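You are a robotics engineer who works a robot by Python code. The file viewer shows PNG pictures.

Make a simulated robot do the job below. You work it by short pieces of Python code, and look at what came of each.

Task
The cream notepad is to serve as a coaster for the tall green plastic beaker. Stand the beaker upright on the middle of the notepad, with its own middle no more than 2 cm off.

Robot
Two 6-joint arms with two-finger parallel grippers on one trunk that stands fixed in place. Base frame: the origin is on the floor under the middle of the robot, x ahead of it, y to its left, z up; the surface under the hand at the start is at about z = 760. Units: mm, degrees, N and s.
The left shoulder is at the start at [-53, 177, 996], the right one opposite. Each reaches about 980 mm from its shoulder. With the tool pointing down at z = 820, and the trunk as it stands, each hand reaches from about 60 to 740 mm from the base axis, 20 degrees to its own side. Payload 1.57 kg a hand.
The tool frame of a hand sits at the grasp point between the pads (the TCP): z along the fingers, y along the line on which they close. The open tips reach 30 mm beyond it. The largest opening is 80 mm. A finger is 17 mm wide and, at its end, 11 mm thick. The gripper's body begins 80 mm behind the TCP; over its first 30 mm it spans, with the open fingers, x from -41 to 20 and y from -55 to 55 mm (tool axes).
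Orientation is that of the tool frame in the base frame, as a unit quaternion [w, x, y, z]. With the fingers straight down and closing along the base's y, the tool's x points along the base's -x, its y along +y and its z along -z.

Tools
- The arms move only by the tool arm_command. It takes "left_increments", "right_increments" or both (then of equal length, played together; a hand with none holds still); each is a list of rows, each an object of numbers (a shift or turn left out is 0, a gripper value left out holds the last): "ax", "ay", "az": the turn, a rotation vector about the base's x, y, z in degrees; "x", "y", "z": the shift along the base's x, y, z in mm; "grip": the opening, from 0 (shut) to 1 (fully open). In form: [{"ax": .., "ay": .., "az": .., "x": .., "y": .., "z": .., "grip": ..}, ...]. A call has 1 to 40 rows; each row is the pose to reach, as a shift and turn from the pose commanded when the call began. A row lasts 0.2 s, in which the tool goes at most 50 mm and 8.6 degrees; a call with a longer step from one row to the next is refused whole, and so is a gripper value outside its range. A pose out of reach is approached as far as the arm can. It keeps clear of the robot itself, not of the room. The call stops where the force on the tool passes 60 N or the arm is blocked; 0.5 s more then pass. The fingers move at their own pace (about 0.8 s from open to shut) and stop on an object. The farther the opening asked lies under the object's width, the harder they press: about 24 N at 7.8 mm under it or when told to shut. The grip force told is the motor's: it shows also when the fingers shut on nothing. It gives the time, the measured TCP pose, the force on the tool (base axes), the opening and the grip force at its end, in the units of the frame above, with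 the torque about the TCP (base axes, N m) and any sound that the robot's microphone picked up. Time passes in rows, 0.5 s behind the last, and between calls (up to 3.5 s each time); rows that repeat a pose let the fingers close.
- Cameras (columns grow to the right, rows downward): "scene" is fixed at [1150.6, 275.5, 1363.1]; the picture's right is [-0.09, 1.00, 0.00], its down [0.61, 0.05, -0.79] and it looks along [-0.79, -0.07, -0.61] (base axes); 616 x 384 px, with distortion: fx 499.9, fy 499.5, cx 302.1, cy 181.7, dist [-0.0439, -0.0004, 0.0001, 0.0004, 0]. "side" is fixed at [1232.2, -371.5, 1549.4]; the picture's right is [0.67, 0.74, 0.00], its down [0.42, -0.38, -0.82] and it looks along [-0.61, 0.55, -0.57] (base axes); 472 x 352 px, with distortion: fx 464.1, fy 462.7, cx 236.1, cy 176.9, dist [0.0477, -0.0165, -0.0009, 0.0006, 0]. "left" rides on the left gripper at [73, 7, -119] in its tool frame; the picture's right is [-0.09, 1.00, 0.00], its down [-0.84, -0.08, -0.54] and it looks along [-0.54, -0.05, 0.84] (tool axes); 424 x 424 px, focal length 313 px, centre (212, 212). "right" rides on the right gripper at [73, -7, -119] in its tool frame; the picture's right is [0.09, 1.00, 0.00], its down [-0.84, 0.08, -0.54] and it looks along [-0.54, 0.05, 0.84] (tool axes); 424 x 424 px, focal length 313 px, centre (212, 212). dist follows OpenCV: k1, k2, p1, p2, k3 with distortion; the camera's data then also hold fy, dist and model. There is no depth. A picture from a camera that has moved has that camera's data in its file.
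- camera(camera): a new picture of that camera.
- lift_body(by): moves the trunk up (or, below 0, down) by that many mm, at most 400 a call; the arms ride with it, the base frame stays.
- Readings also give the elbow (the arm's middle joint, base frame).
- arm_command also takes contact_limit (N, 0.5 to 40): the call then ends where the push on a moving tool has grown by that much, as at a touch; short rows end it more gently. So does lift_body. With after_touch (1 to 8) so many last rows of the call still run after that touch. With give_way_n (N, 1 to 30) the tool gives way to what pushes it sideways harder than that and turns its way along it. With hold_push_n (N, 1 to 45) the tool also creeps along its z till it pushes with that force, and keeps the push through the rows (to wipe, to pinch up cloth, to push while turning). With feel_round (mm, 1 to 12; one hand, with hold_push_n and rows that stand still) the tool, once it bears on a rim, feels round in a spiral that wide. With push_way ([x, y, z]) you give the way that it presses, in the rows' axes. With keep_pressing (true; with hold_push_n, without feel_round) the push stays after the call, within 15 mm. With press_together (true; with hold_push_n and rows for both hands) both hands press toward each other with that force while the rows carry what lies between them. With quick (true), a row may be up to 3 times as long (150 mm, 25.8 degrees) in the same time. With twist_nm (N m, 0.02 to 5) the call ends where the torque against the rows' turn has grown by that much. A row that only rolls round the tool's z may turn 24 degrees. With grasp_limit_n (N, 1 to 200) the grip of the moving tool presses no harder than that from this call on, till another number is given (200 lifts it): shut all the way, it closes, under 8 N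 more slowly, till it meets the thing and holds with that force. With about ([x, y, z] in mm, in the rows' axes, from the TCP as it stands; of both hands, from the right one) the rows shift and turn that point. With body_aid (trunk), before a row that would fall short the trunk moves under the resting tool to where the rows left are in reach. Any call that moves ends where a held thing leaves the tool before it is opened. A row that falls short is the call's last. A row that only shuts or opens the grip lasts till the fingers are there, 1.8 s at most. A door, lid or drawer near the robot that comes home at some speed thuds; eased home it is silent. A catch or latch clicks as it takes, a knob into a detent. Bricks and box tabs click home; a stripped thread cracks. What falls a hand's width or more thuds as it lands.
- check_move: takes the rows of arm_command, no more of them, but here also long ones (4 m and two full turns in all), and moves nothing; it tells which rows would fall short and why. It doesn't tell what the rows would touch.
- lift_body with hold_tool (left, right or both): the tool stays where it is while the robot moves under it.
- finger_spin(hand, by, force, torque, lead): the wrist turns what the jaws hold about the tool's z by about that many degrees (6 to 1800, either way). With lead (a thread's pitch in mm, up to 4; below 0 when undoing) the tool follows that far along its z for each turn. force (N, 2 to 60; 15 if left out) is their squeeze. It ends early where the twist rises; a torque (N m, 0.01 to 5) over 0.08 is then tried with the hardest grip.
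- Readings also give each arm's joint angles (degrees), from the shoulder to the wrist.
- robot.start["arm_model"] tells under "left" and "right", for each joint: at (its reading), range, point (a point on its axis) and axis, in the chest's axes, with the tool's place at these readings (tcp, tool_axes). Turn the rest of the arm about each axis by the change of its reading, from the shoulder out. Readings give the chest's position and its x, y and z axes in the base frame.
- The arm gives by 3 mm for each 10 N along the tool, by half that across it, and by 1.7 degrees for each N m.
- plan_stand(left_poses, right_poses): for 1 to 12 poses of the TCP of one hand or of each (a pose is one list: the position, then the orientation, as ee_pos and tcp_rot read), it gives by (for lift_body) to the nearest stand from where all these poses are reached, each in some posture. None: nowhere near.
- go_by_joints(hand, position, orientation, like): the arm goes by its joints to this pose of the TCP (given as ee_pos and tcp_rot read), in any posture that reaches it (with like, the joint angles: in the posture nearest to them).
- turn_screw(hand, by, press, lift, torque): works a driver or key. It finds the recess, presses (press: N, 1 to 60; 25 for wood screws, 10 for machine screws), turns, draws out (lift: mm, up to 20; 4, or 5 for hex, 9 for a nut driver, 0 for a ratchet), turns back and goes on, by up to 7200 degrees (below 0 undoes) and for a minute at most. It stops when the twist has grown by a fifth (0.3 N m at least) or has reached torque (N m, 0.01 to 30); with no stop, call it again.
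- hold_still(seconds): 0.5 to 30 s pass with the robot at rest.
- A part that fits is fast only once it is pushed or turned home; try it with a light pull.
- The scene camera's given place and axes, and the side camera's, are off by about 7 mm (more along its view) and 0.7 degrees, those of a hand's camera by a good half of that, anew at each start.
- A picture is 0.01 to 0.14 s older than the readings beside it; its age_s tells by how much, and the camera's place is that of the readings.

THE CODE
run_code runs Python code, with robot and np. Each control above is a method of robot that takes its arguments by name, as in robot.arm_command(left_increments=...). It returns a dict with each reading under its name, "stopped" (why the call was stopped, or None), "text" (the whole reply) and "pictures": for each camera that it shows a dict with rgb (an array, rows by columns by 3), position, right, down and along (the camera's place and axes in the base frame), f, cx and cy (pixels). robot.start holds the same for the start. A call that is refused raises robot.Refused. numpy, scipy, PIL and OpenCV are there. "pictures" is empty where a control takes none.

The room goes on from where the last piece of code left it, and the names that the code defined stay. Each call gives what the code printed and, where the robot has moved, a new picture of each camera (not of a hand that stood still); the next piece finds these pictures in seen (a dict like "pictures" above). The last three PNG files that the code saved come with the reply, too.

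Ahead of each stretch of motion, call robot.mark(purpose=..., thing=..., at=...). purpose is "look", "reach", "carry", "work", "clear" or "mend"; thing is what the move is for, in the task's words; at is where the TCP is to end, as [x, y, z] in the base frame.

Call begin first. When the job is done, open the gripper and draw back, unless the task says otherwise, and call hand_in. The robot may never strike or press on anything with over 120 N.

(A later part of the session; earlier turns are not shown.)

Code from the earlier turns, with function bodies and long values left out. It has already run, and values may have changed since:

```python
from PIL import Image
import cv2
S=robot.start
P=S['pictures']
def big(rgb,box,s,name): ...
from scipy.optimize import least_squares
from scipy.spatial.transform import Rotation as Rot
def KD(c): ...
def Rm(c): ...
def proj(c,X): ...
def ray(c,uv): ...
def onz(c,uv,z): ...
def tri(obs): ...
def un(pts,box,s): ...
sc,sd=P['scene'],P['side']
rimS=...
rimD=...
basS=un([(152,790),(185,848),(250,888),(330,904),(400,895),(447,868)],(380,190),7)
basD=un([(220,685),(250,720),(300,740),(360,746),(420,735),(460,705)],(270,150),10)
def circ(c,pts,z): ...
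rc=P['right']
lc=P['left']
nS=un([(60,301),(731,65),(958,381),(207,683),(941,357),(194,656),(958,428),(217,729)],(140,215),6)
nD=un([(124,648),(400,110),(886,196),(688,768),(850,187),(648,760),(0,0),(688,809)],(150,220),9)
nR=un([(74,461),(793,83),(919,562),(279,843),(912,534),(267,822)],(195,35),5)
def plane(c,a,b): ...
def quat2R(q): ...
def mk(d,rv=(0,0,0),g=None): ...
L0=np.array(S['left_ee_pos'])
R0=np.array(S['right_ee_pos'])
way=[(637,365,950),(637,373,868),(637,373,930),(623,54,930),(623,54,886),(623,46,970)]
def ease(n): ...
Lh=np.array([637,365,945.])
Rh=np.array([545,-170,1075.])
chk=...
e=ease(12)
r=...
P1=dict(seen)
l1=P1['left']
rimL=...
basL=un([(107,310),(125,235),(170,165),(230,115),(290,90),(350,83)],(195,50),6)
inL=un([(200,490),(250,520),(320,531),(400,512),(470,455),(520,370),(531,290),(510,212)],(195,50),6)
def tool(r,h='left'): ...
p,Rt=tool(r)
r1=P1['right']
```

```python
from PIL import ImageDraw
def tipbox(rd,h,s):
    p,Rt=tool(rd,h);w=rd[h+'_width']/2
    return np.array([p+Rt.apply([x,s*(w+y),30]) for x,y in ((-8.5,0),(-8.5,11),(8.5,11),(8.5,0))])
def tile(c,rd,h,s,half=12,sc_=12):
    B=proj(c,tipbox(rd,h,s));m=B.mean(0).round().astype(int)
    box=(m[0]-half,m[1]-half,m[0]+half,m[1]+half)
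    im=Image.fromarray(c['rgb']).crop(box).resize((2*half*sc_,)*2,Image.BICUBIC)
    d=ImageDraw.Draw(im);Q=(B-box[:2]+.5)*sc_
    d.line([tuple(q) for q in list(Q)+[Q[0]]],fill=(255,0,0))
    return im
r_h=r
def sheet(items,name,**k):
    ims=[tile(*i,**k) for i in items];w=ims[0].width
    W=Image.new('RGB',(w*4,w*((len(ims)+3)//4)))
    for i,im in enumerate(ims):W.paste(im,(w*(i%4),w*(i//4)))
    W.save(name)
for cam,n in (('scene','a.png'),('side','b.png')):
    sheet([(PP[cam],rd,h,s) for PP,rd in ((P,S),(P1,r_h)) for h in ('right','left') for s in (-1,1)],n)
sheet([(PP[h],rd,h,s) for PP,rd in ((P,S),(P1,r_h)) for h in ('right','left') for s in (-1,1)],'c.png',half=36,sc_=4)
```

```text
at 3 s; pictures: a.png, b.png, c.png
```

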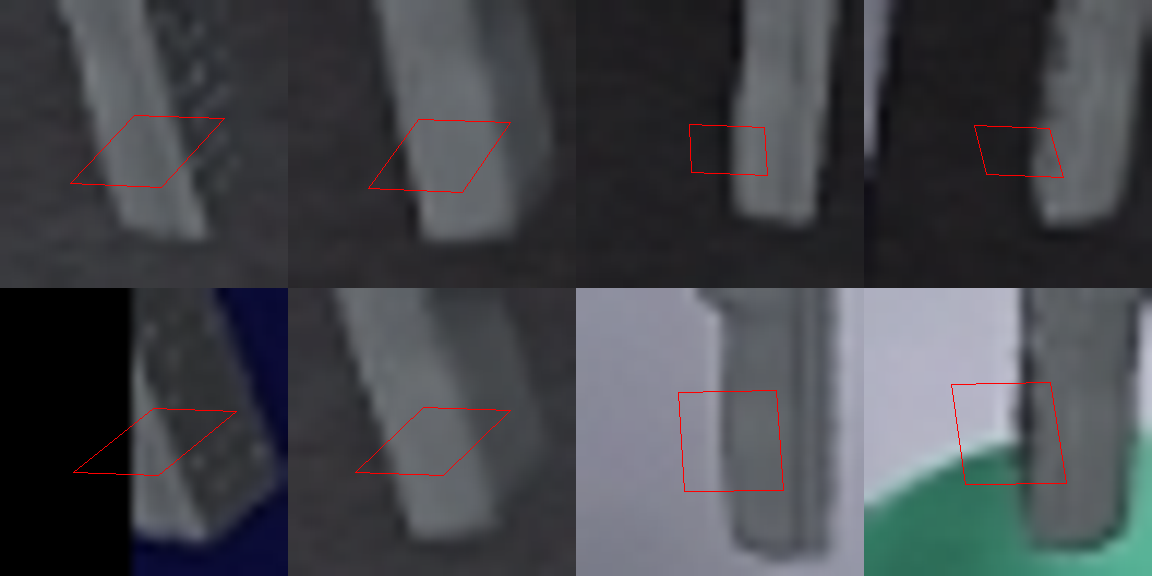

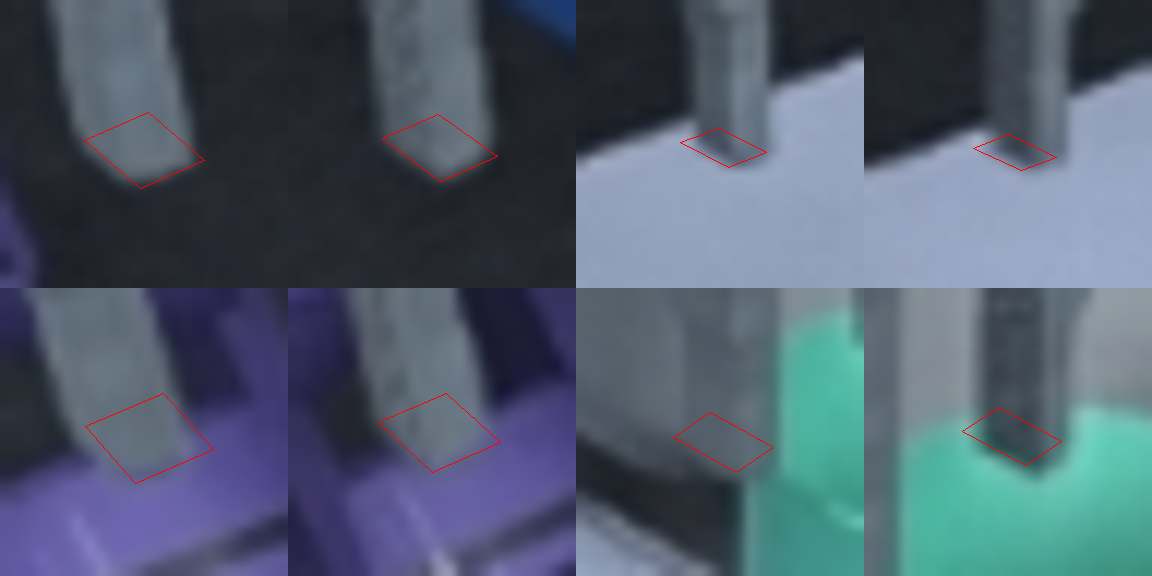

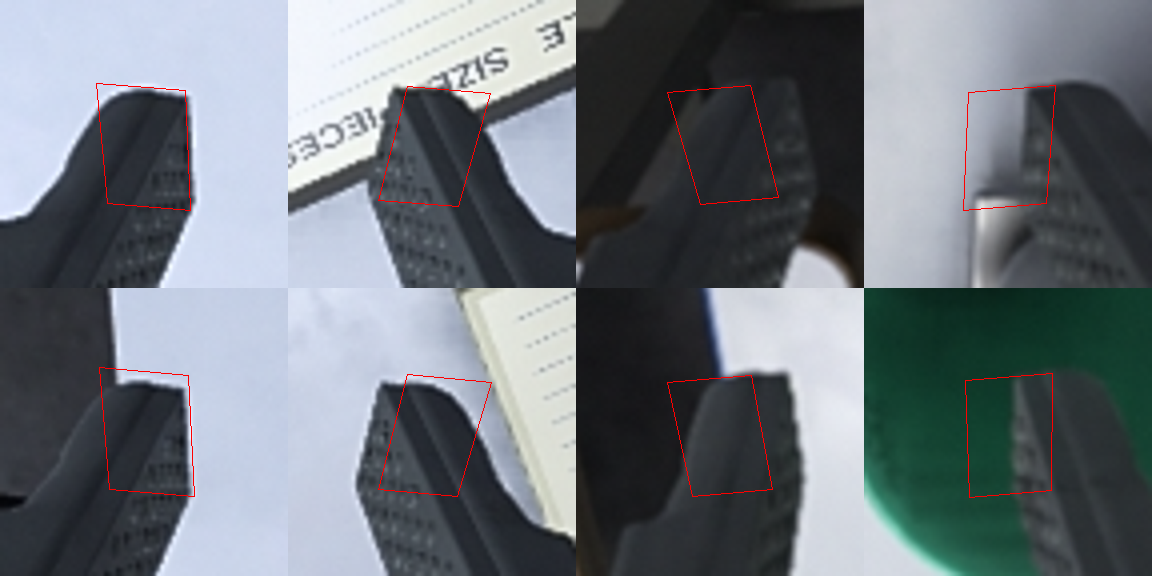

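```python
def adj(c,a):
    c2=dict(c);M=Rm(c);c2['position']=c['position']+a[:3]@M
    M2=Rot.from_rotvec(np.radians(a[3:6])).as_matrix()@M
    c2['right'],c2['down'],c2['along']=M2;return c2
names=['scene','side','left','right']
items=[(PP,rd,h,s) for PP,rd in ((P,S),(P1,r_h)) for h in ('right','left') for s in (-1,1)]
offs={'scene':[(3.9,4.1),(4.3,4.1),(3.8,3.8),(4.4,4),(4,5.5),(4.4,5.4),(4,5.6),(5,5.5)],
'side':[(-.5,-.2),(0,0),(.7,.1),(1,0),(-1.1,0),(-.7,0),(.8,.8),(1,.8)],
'hand':[(-1.2,.7)]*2+[(11.8,-1.5)]*2+[(-3.5,2.7)]*2+[(11,-.7)]*2}
tipobs=[]
for k,o in offs.items():
    for (PP,rd,h,s),d in zip(items,o):
        n=h if k=='hand' else k;X=tipbox(rd,h,s).mean(0)
        tipobs.append((n,PP[n],X,proj(PP[n],X)[0]+d,2.5 if k=='hand' else 0.8))
def padc(b):
    x,y,z,th,w,l=b;u=np.array([np.cos(th),np.sin(th),0]);v=np.array([-np.sin(th),np.cos(th),0]);c=np.array([x,y,z])
    return np.array([c-u*w/2-v*l/2,c-u*w/2+v*l/2,c+u*w/2+v*l/2,c+u*w/2-v*l/2])
padobs=[(n,c,i,N[i]) for n,c,N in (('scene',sc,nS),('side',sd,nD),('right',rc,nR)) for i in range(4)]
padobs+=[('right',r1,0,un([(90,458)],(290,70),6)[0]),('left',lc,2,un([(418,876)],(0,0),3)[0])]
basL0=un([(706,835),(730,813),(762,804),(795,810),(818,828)],(0,0),3)
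rimL0=un([(722,1016),(760,998),(800,993),(840,998),(872,1010)],(0,0),3)
cobs=[('scene',sc,rimS,0),('side',sd,rimD,0),('left',l1,rimL,0),('left',lc,rimL0,0),('scene',sc,basS,1),('side',sd,basD,1),('left',l1,basL,1),('left',lc,basL0,1)]
def res(x):
    A={n:x[6*i:6*i+6] for i,n in enumerate(names)};out=[]
    for n in names:
        k=1 if n in('scene','side') else .6
        out+=list(A[n]/(np.array([5,5,7,.5,.5,.5])*k))
    for n,c,X,uv,sg in tipobs: out+=list((proj(adj(c,A[n]),X)[0]-uv)/sg)
    Cn=padc(x[24:30])
    for n,c,i,uv in padobs: out+=list((proj(adj(c,A[n]),Cn[i])[0]-uv)/.7)
    bx,by,zr,rr,zb,rb=x[30:36]
    for n,c,pts,w in cobs:
        c2=adj(c,A[n]);z,ra=((zr,rr),(zb,rb))[w]
        out+=[(np.linalg.norm(onz(c2,p,z)[:2]-(bx,by))-ra)/1.5 for p in pts]
    return np.array(out)
x0=np.r_[np.zeros(24),623,99,767,.58,139,200,638,416,882,47,750,35]
so=least_squares(res,x0);x=so.x
A={n:x[6*i:6*i+6] for i,n in enumerate(names)}
for n in names:print(n,A[n].round(2))
sig=np.sqrt(np.diag(np.linalg.inv(so.jac.T@so.jac)))
print('pad',x[24:30].round(2),sig[24:30].round(1));print('beaker',x[30:].round(1),sig[30:].round(1),'rms',np.std(so.fun))
print('slope',np.degrees(np.arctan((x[33]-x[35])/(x[32]-x[34]))))
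PAD=x[24:30].copy();BK=x[30:].copy()
```

```text
scene [-1.75 -3.34  1.79 -0.25  0.33 -0.02]
side [ 0.06 -0.95  6.8  -0.03  0.09  0.3 ]
left [-5.84  1.2  -0.26 -0.26  0.02  0.12]
right [ 0.38 -0.57 -4.11  0.16 -0.35 -0.12]
pad [6.2192e+02 9.6770e+01 7.7579e+02 5.8000e-01 1.3834e+02 1.9832e+02] [0.8 0.6 1.  0.  0.8 0.7]
beaker [638.2 410.3 889.8  46.4 760.4  35.2] [0.6 0.6 0.7 0.2 1.3 0.8] rms 0.5056474145409914
slope 4.946639003488398
at 3 s; pictures: none, as the robot has not moved
```

```python
robot.mark(purpose='reach',thing='tall green plastic beaker',at=[638,366.5,876])
d=np.array([2,2.8,-69.])
rows=[mk(d*s,(-0.4*s,0,0),0.5) for s in ease(6)]+[mk(d,(-0.4,0,0),0)]
r=robot.arm_command(left_increments=rows);r_g=r
print(r['text'])
```

```text
time: 5.1
left_ee_pos: [637.9, 368.5, 876.5]
left_tcp_rot: [0.001, -0.002, 0.999, 0.044]
left_contact_force: [0.4, 0.0, -0.1]
left_wrist_torque: [-0.01, -0.02, -0.01]
left_width: 4.6
left_grip_force: 24.4
left_joint angles: [14.4, 53.1, 0.0, 92.1, -3.0, 80.9, -13.6]
left_elbow: [239.2, 248.2, 1166.0]
right_ee_pos: [543.0, -167.6, 1077.2]
right_tcp_rot: [0.0, 0.001, 1.0, 0.0]
right_contact_force: [0.8, 0.3, -1.0]
right_wrist_torque: [-0.02, 0.02, 0.0]
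right_width: 80.0
right_grip_force: 0.0
right_joint angles: [-0.9, 23.9, 0.0, 77.8, -0.1, 82.0, 0.9]
right_elbow: [129.3, -175.3, 1287.4]
left joints allow a turn about the tool's z of: [150.0, -180.0]
trunk travel left (down, up): [-278.0, 50.0]
chest position: [-81.7, 0.7, 999.7]
chest axes: [[0.9903, 0.0, -0.1391], [0.0, 1.0, 0.0], [0.1391, 0.0, 0.9903]]
at 5 s; pictures: scene, left, side
```

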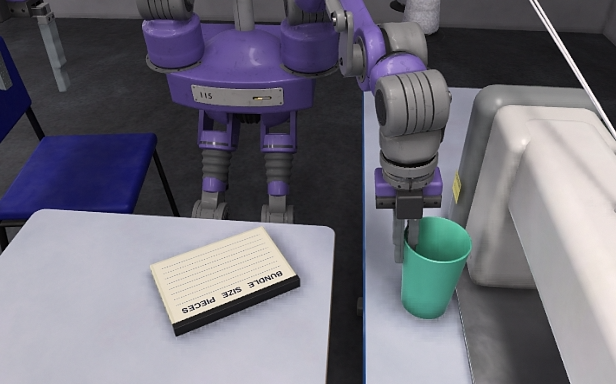

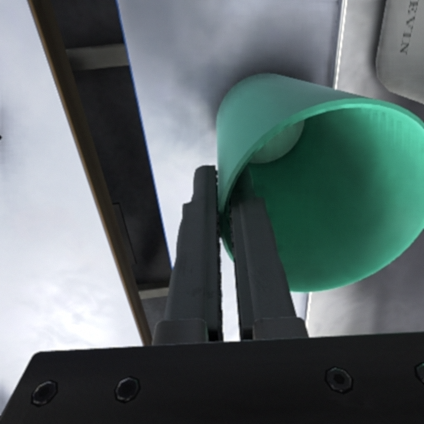

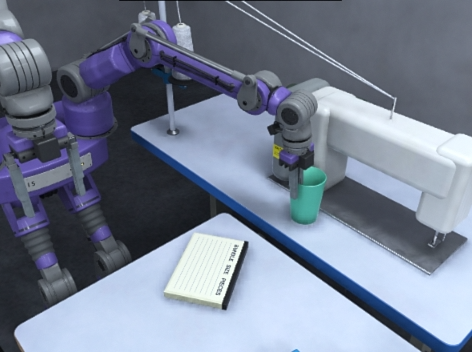

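```python
P2=dict(seen)
D=np.array([PAD[0]-BK[0],PAD[1]-BK[1],PAD[2]-BK[4]]);print(D)
G=np.array([638,367.3,876.2])
robot.mark(purpose='carry',thing='tall green plastic beaker',at=[float(v) for v in (G+D).round()])
ss=lambda t:(lambda u:u*u*(3-2*u))(np.clip(t,0,1))
n=18;rows=[]
for i in range(1,n+1):
    h=ss((i-2)/14);z=58*ss(i/6)-(58-D[2]-14)*ss((i-12)/6)
    rows.append(mk((D[0]*h,D[1]*h,z)))
chk=robot.check_move(left_increments=rows)['text'];print(chk)
assert 'every row is in reach' in chk
r=robot.arm_command(left_increments=rows);r_c=r
print(r['text'])
```

```text
[ -16.26724745 -313.51656112   15.40107428]
every row is in reach
time: 9.0
left_ee_pos: [621.7, 55.2, 903.0]
left_tcp_rot: [0.001, -0.002, 0.999, 0.044]
left_contact_force: [0.4, 0.5, -0.6]
left_wrist_torque: [-0.03, 0.03, 0.02]
left_width: 4.4
left_grip_force: 23.9
left_joint angles: [-12.2, 46.5, 0.0, 92.9, -6.7, 83.2, 13.1]
left_elbow: [220.7, 122.5, 1196.0]
right_ee_pos: [543.0, -167.6, 1077.1]
right_tcp_rot: [0.0, 0.001, 1.0, 0.0]
right_contact_force: [-0.8, 0.2, 0.2]
right_wrist_torque: [0.01, -0.01, 0.0]
right_width: 80.0
right_grip_force: 0.1
right_joint angles: [-0.9, 23.9, 0.0, 77.8, -0.1, 82.0, 0.9]
right_elbow: [129.3, -175.3, 1287.4]
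left joints allow a turn about the tool's z of: [180.0, -160.0]
trunk travel left (down, up): [-278.0, 50.0]
chest position: [-81.7, 0.7, 999.7]
chest axes: [[0.9903, 0.0, -0.1391], [0.0, 1.0, 0.0], [0.1391, 0.0, 0.9903]]
at 9 s; pictures: scene, left, side
```

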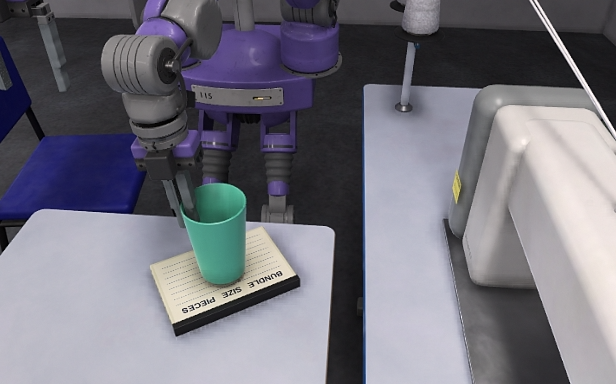

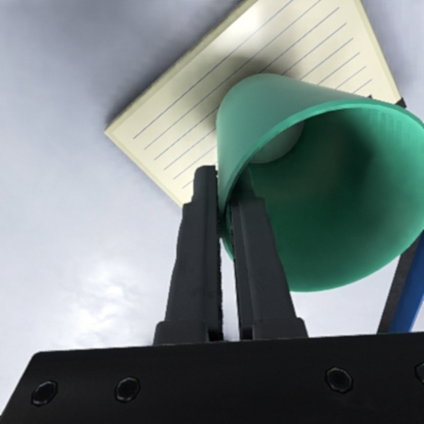

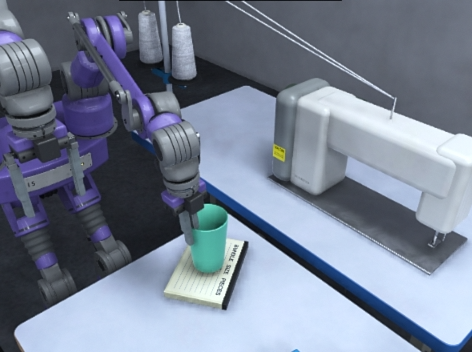

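```python
def overlay(n,c,box,s,name,zb):
    c2=adj(c,A[n]);im=Image.fromarray(c['rgb']).crop(box);im=im.resize((im.width*s,im.height*s),Image.BICUBIC);d=ImageDraw.Draw(im)
    t=np.linspace(0,2*np.pi,60)
    Cn=padc(PAD)
    for X in [np.c_[PAD[0]+ra*np.cos(t),PAD[1]+ra*np.sin(t),z+0*t] for ra,z in ((BK[5],zb),(BK[3],zb+BK[2]-BK[4]))]+[np.r_[Cn,Cn[:1]]]:
        d.line([tuple(q) for q in (proj(c2,X)-box[:2]+.5)*s],fill=(255,0,0))
    im.save(name)
overlay('scene',seen['scene'],(140,170,310,345),5,'a.png',PAD[2]+13)
overlay('side',seen['side'],(150,190,260,320),7,'b.png',PAD[2]+13)
overlay('left',seen['left'],(0,0,424,424),2,'c.png',PAD[2]+13)
```

```text
at 9 s; pictures: a.png, b.png, c.png
```

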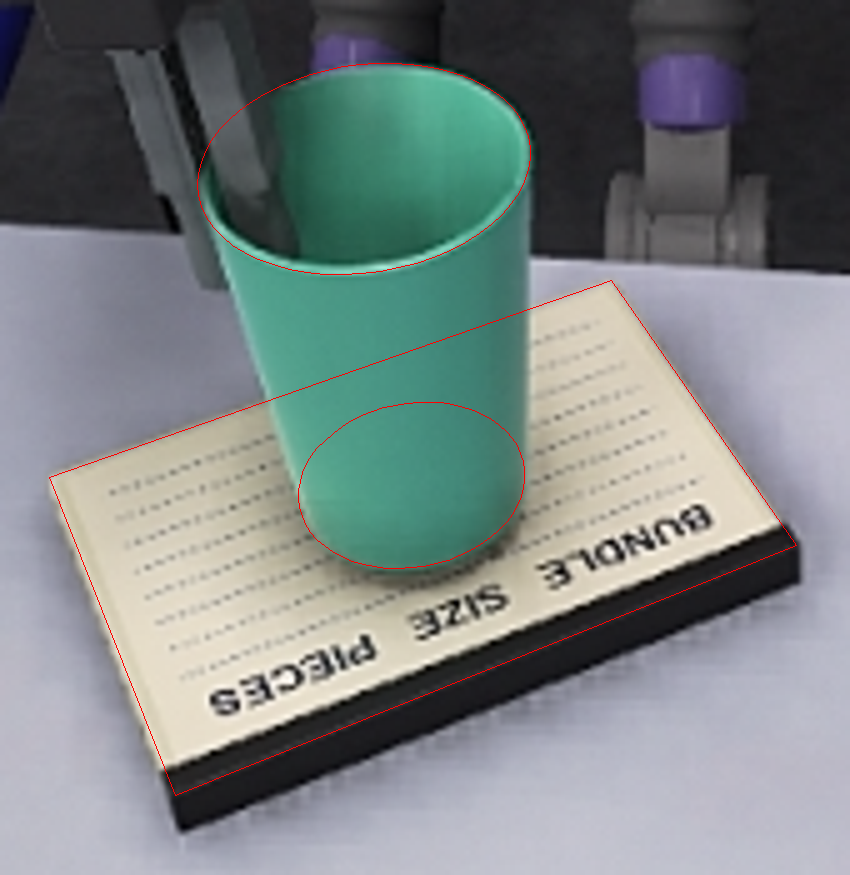

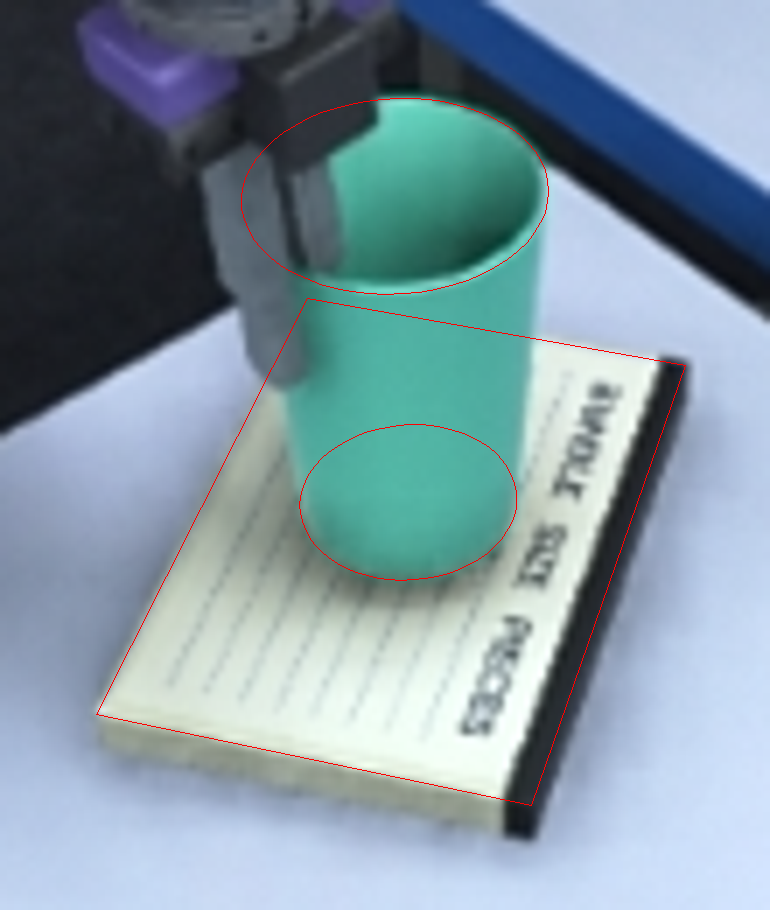

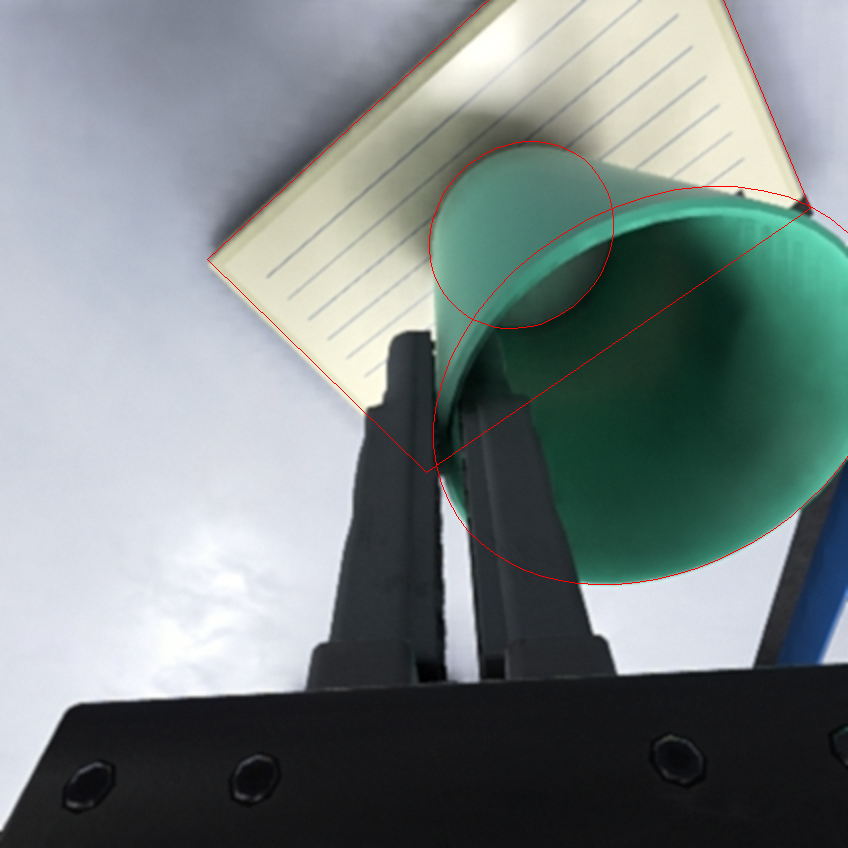

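```python
rows=[mk((0,0,-z)) for z in (3,6,8,10,12,14,16,18,20)]
r=robot.arm_command(left_increments=rows,contact_limit=3);r_p=r
print(r['text'])
```

```text
time: 10.8
left_ee_pos: [621.4, 56.4, 893.3]
left_tcp_rot: [0.001, -0.002, 0.999, 0.043]
left_contact_force: [0.2, -0.2, 0.6]
left_wrist_torque: [-0.02, 0.01, -0.03]
left_width: 4.4
left_grip_force: 23.8
left_joint angles: [-12.1, 46.9, 0.0, 94.4, -6.7, 83.2, 13.0]
left_elbow: [221.9, 124.8, 1192.9]
right_ee_pos: [542.9, -167.6, 1077.2]
right_tcp_rot: [0.0, 0.001, 1.0, 0.0]
right_contact_force: [-0.2, -0.4, -0.3]
right_wrist_torque: [-0.02, 0.03, 0.01]
right_width: 80.0
right_grip_force: 0.2
right_joint angles: [-0.9, 23.9, 0.0, 77.8, -0.1, 82.0, 0.9]
right_elbow: [129.3, -175.3, 1287.4]
left joints allow a turn about the tool's z of: [180.0, -160.0]
trunk travel left (down, up): [-278.0, 50.0]
chest position: [-81.8, 0.7, 999.7]
chest axes: [[0.9903, 0.0, -0.139], [0.0, 1.0, 0.0], [0.139, 0.0, 0.9903]]
stopped in row 6 (left hand): the force on the tool changed by as much as was asked; the commanded pose now lies on the row's line, as far along as the tool got
at 11 s; pictures: scene, left, side
```

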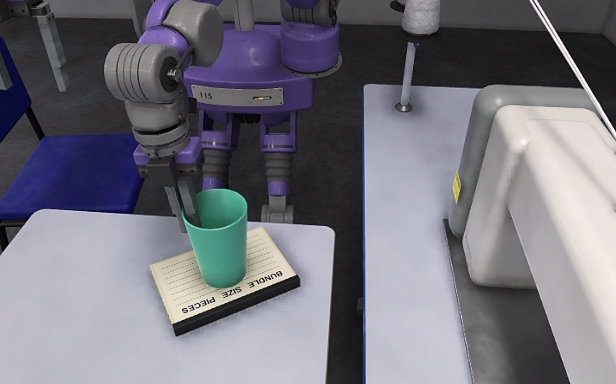

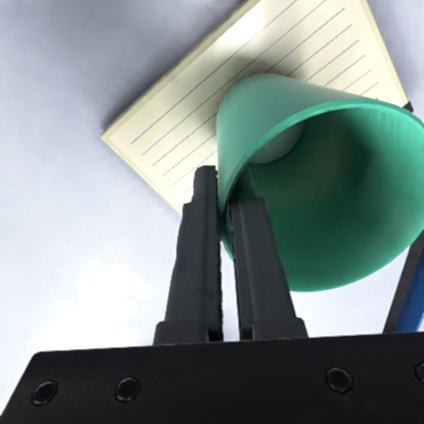

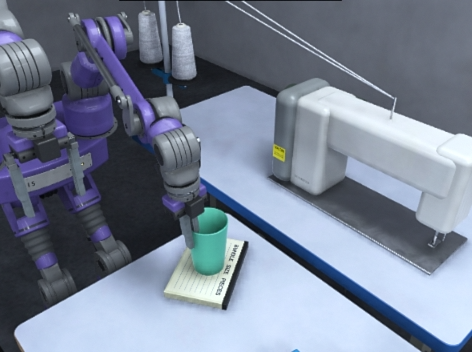

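```python
path=[(0,0,0,.45),(0,-.7,8,.45),(0,-2.2,26,.45),(0,-4,52,.45),(-5,-4,80,.6),(-18,0,105,.8),(-36,7,122,1),(-52,13,130,1),(-58,15,132,1)]
rows=[mk(p[:3],(0,0,0),p[3]) for p in path]
chk=robot.check_move(left_increments=rows)['text'];print(chk)
assert 'every row is in reach' in chk
robot.mark(purpose='clear',thing='tall green plastic beaker',at=[563,71,1025])
r=robot.arm_command(left_increments=rows)
print(r['text'])
```

```text
every row is in reach
time: 13.4
left_ee_pos: [564.1, 69.9, 1028.6]
left_tcp_rot: [0.001, -0.002, 0.999, 0.043]
left_contact_force: [0.6, 0.8, -0.2]
left_wrist_torque: [0.0, -0.01, 0.02]
left_width: 80.0
left_grip_force: 0.0
left_joint angles: [-12.3, 30.7, 0.0, 82.8, -6.6, 83.3, 13.2]
left_elbow: [156.3, 137.9, 1267.5]
right_ee_pos: [543.0, -167.6, 1077.1]
right_tcp_rot: [0.0, 0.001, 1.0, 0.0]
right_contact_force: [0.4, 0.0, -0.3]
right_wrist_torque: [0.04, -0.01, -0.01]
right_width: 80.0
right_grip_force: 0.0
right_joint angles: [-0.9, 23.9, 0.0, 77.8, -0.1, 82.0, 0.9]
right_elbow: [129.3, -175.3, 1287.4]
left joints allow a turn about the tool's z of: [180.0, -160.0]
trunk travel left (down, up): [-278.0, 50.0]
chest position: [-81.7, 0.7, 999.7]
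chest axes: [[0.9903, 0.0, -0.1391], [0.0, 1.0, 0.0], [0.1391, 0.0, 0.9903]]
at 13 s; pictures: scene, left, side
```

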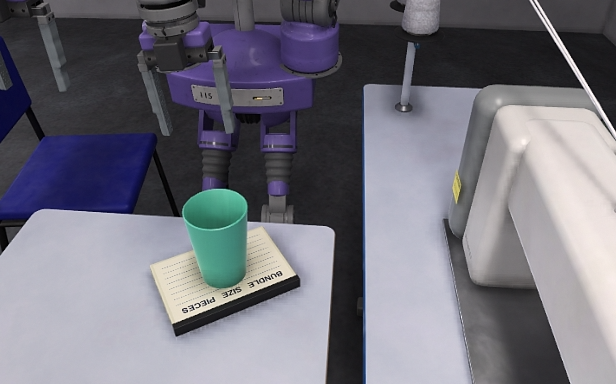

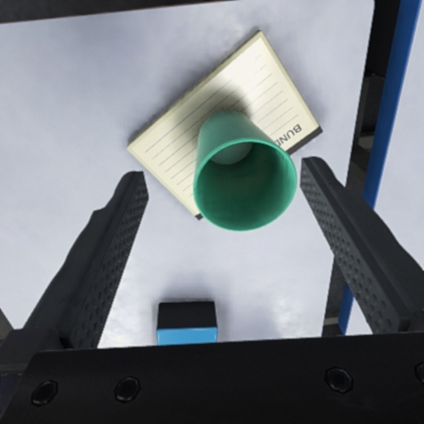

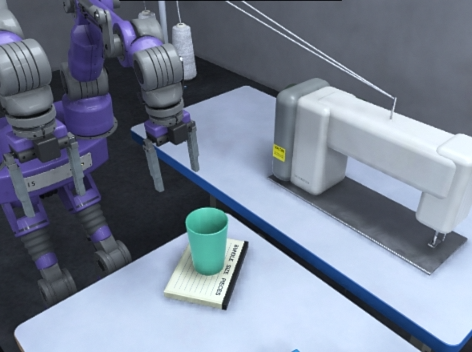

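```python
overlay('scene',seen['scene'],(140,170,310,345),5,'a.png',PAD[2])
overlay('side',seen['side'],(150,190,260,320),7,'b.png',PAD[2])
overlay('left',seen['left'],(110,15,340,245),4,'c.png',PAD[2])
t=np.linspace(0,2*np.pi,120)
for n in ('scene','side','left'):
    c=seen[n];c2=adj(c,A[n]);im=c['rgb'].astype(int)
    m=((im[...,1]-im[...,0]>22)&(im[...,1]>im[...,2])).astype(np.uint8)
    ct=max(cv2.findContours(m,cv2.RETR_EXTERNAL,cv2.CHAIN_APPROX_NONE)[0],key=cv2.contourArea)[:,0][::3]
    def f(a):
        X=np.r_[tuple(np.c_[a[0]+ra*np.cos(t),a[1]+ra*np.sin(t),z+0*t] for ra,z in ((BK[5],PAD[2]),(BK[3],PAD[2]+BK[2]-BK[4])))]
        H=cv2.convexHull(proj(c2,X).astype(np.float32))
        return [cv2.pointPolygonTest(H,(float(u),float(v)),True) for u,v in ct]
    s=least_squares(f,PAD[:2],diff_step=1e-3,loss='soft_l1');print(n,'offset mm',(s.x-PAD[:2]).round(1),np.std(s.fun).round(2))
```

```text
scene offset mm [-3.5  0.3] 0.58
side offset mm [-3.3  3.4] 0.87
left offset mm [3.4 2.7] 1.1
at 13 s; pictures: a.png, b.png, c.png
```

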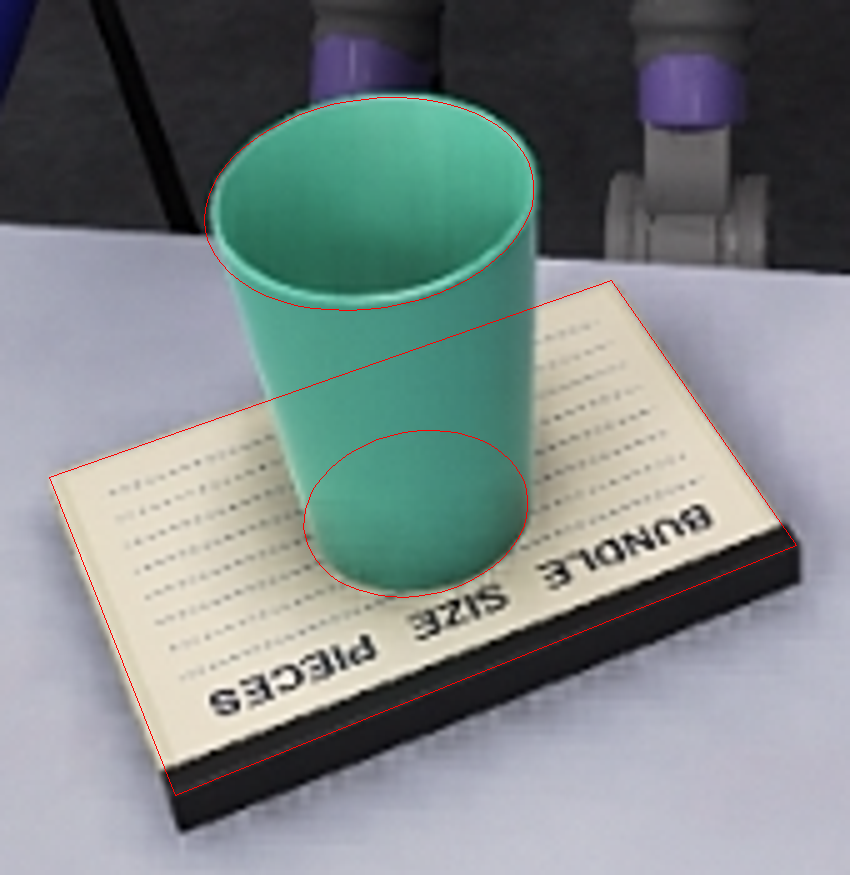

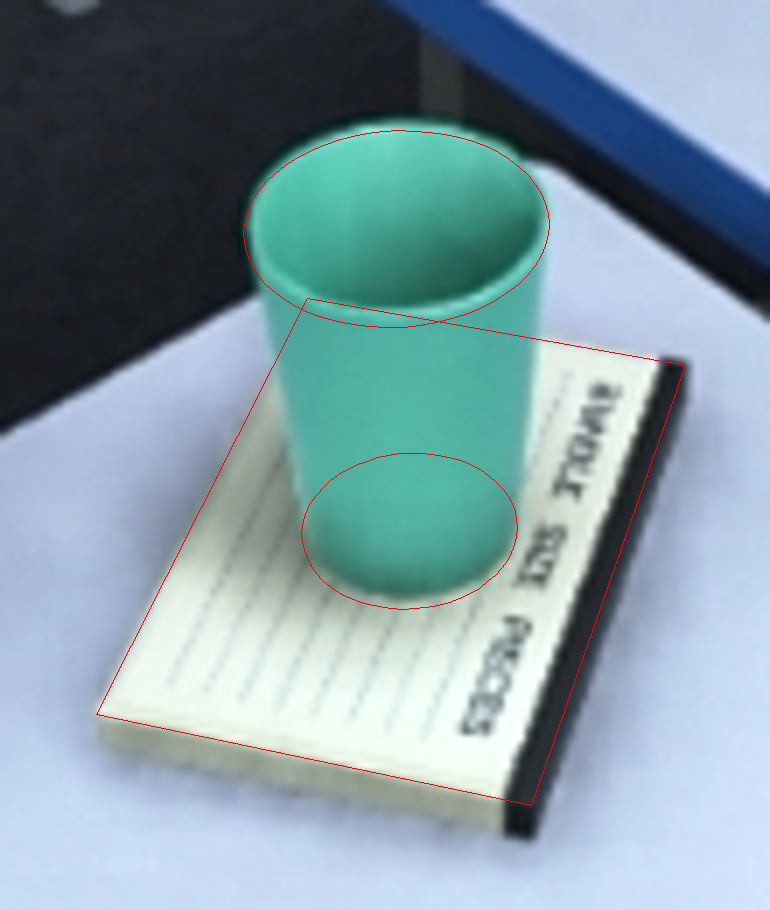

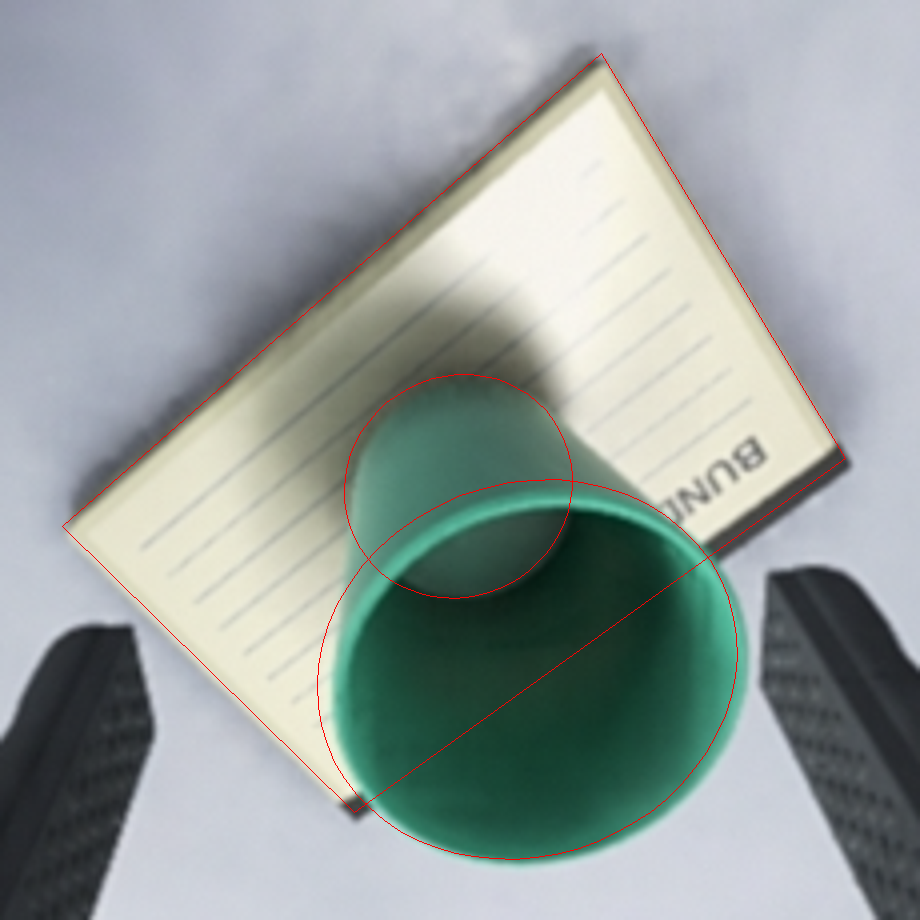

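Request:
hand_in()

```text
Handed in.
```

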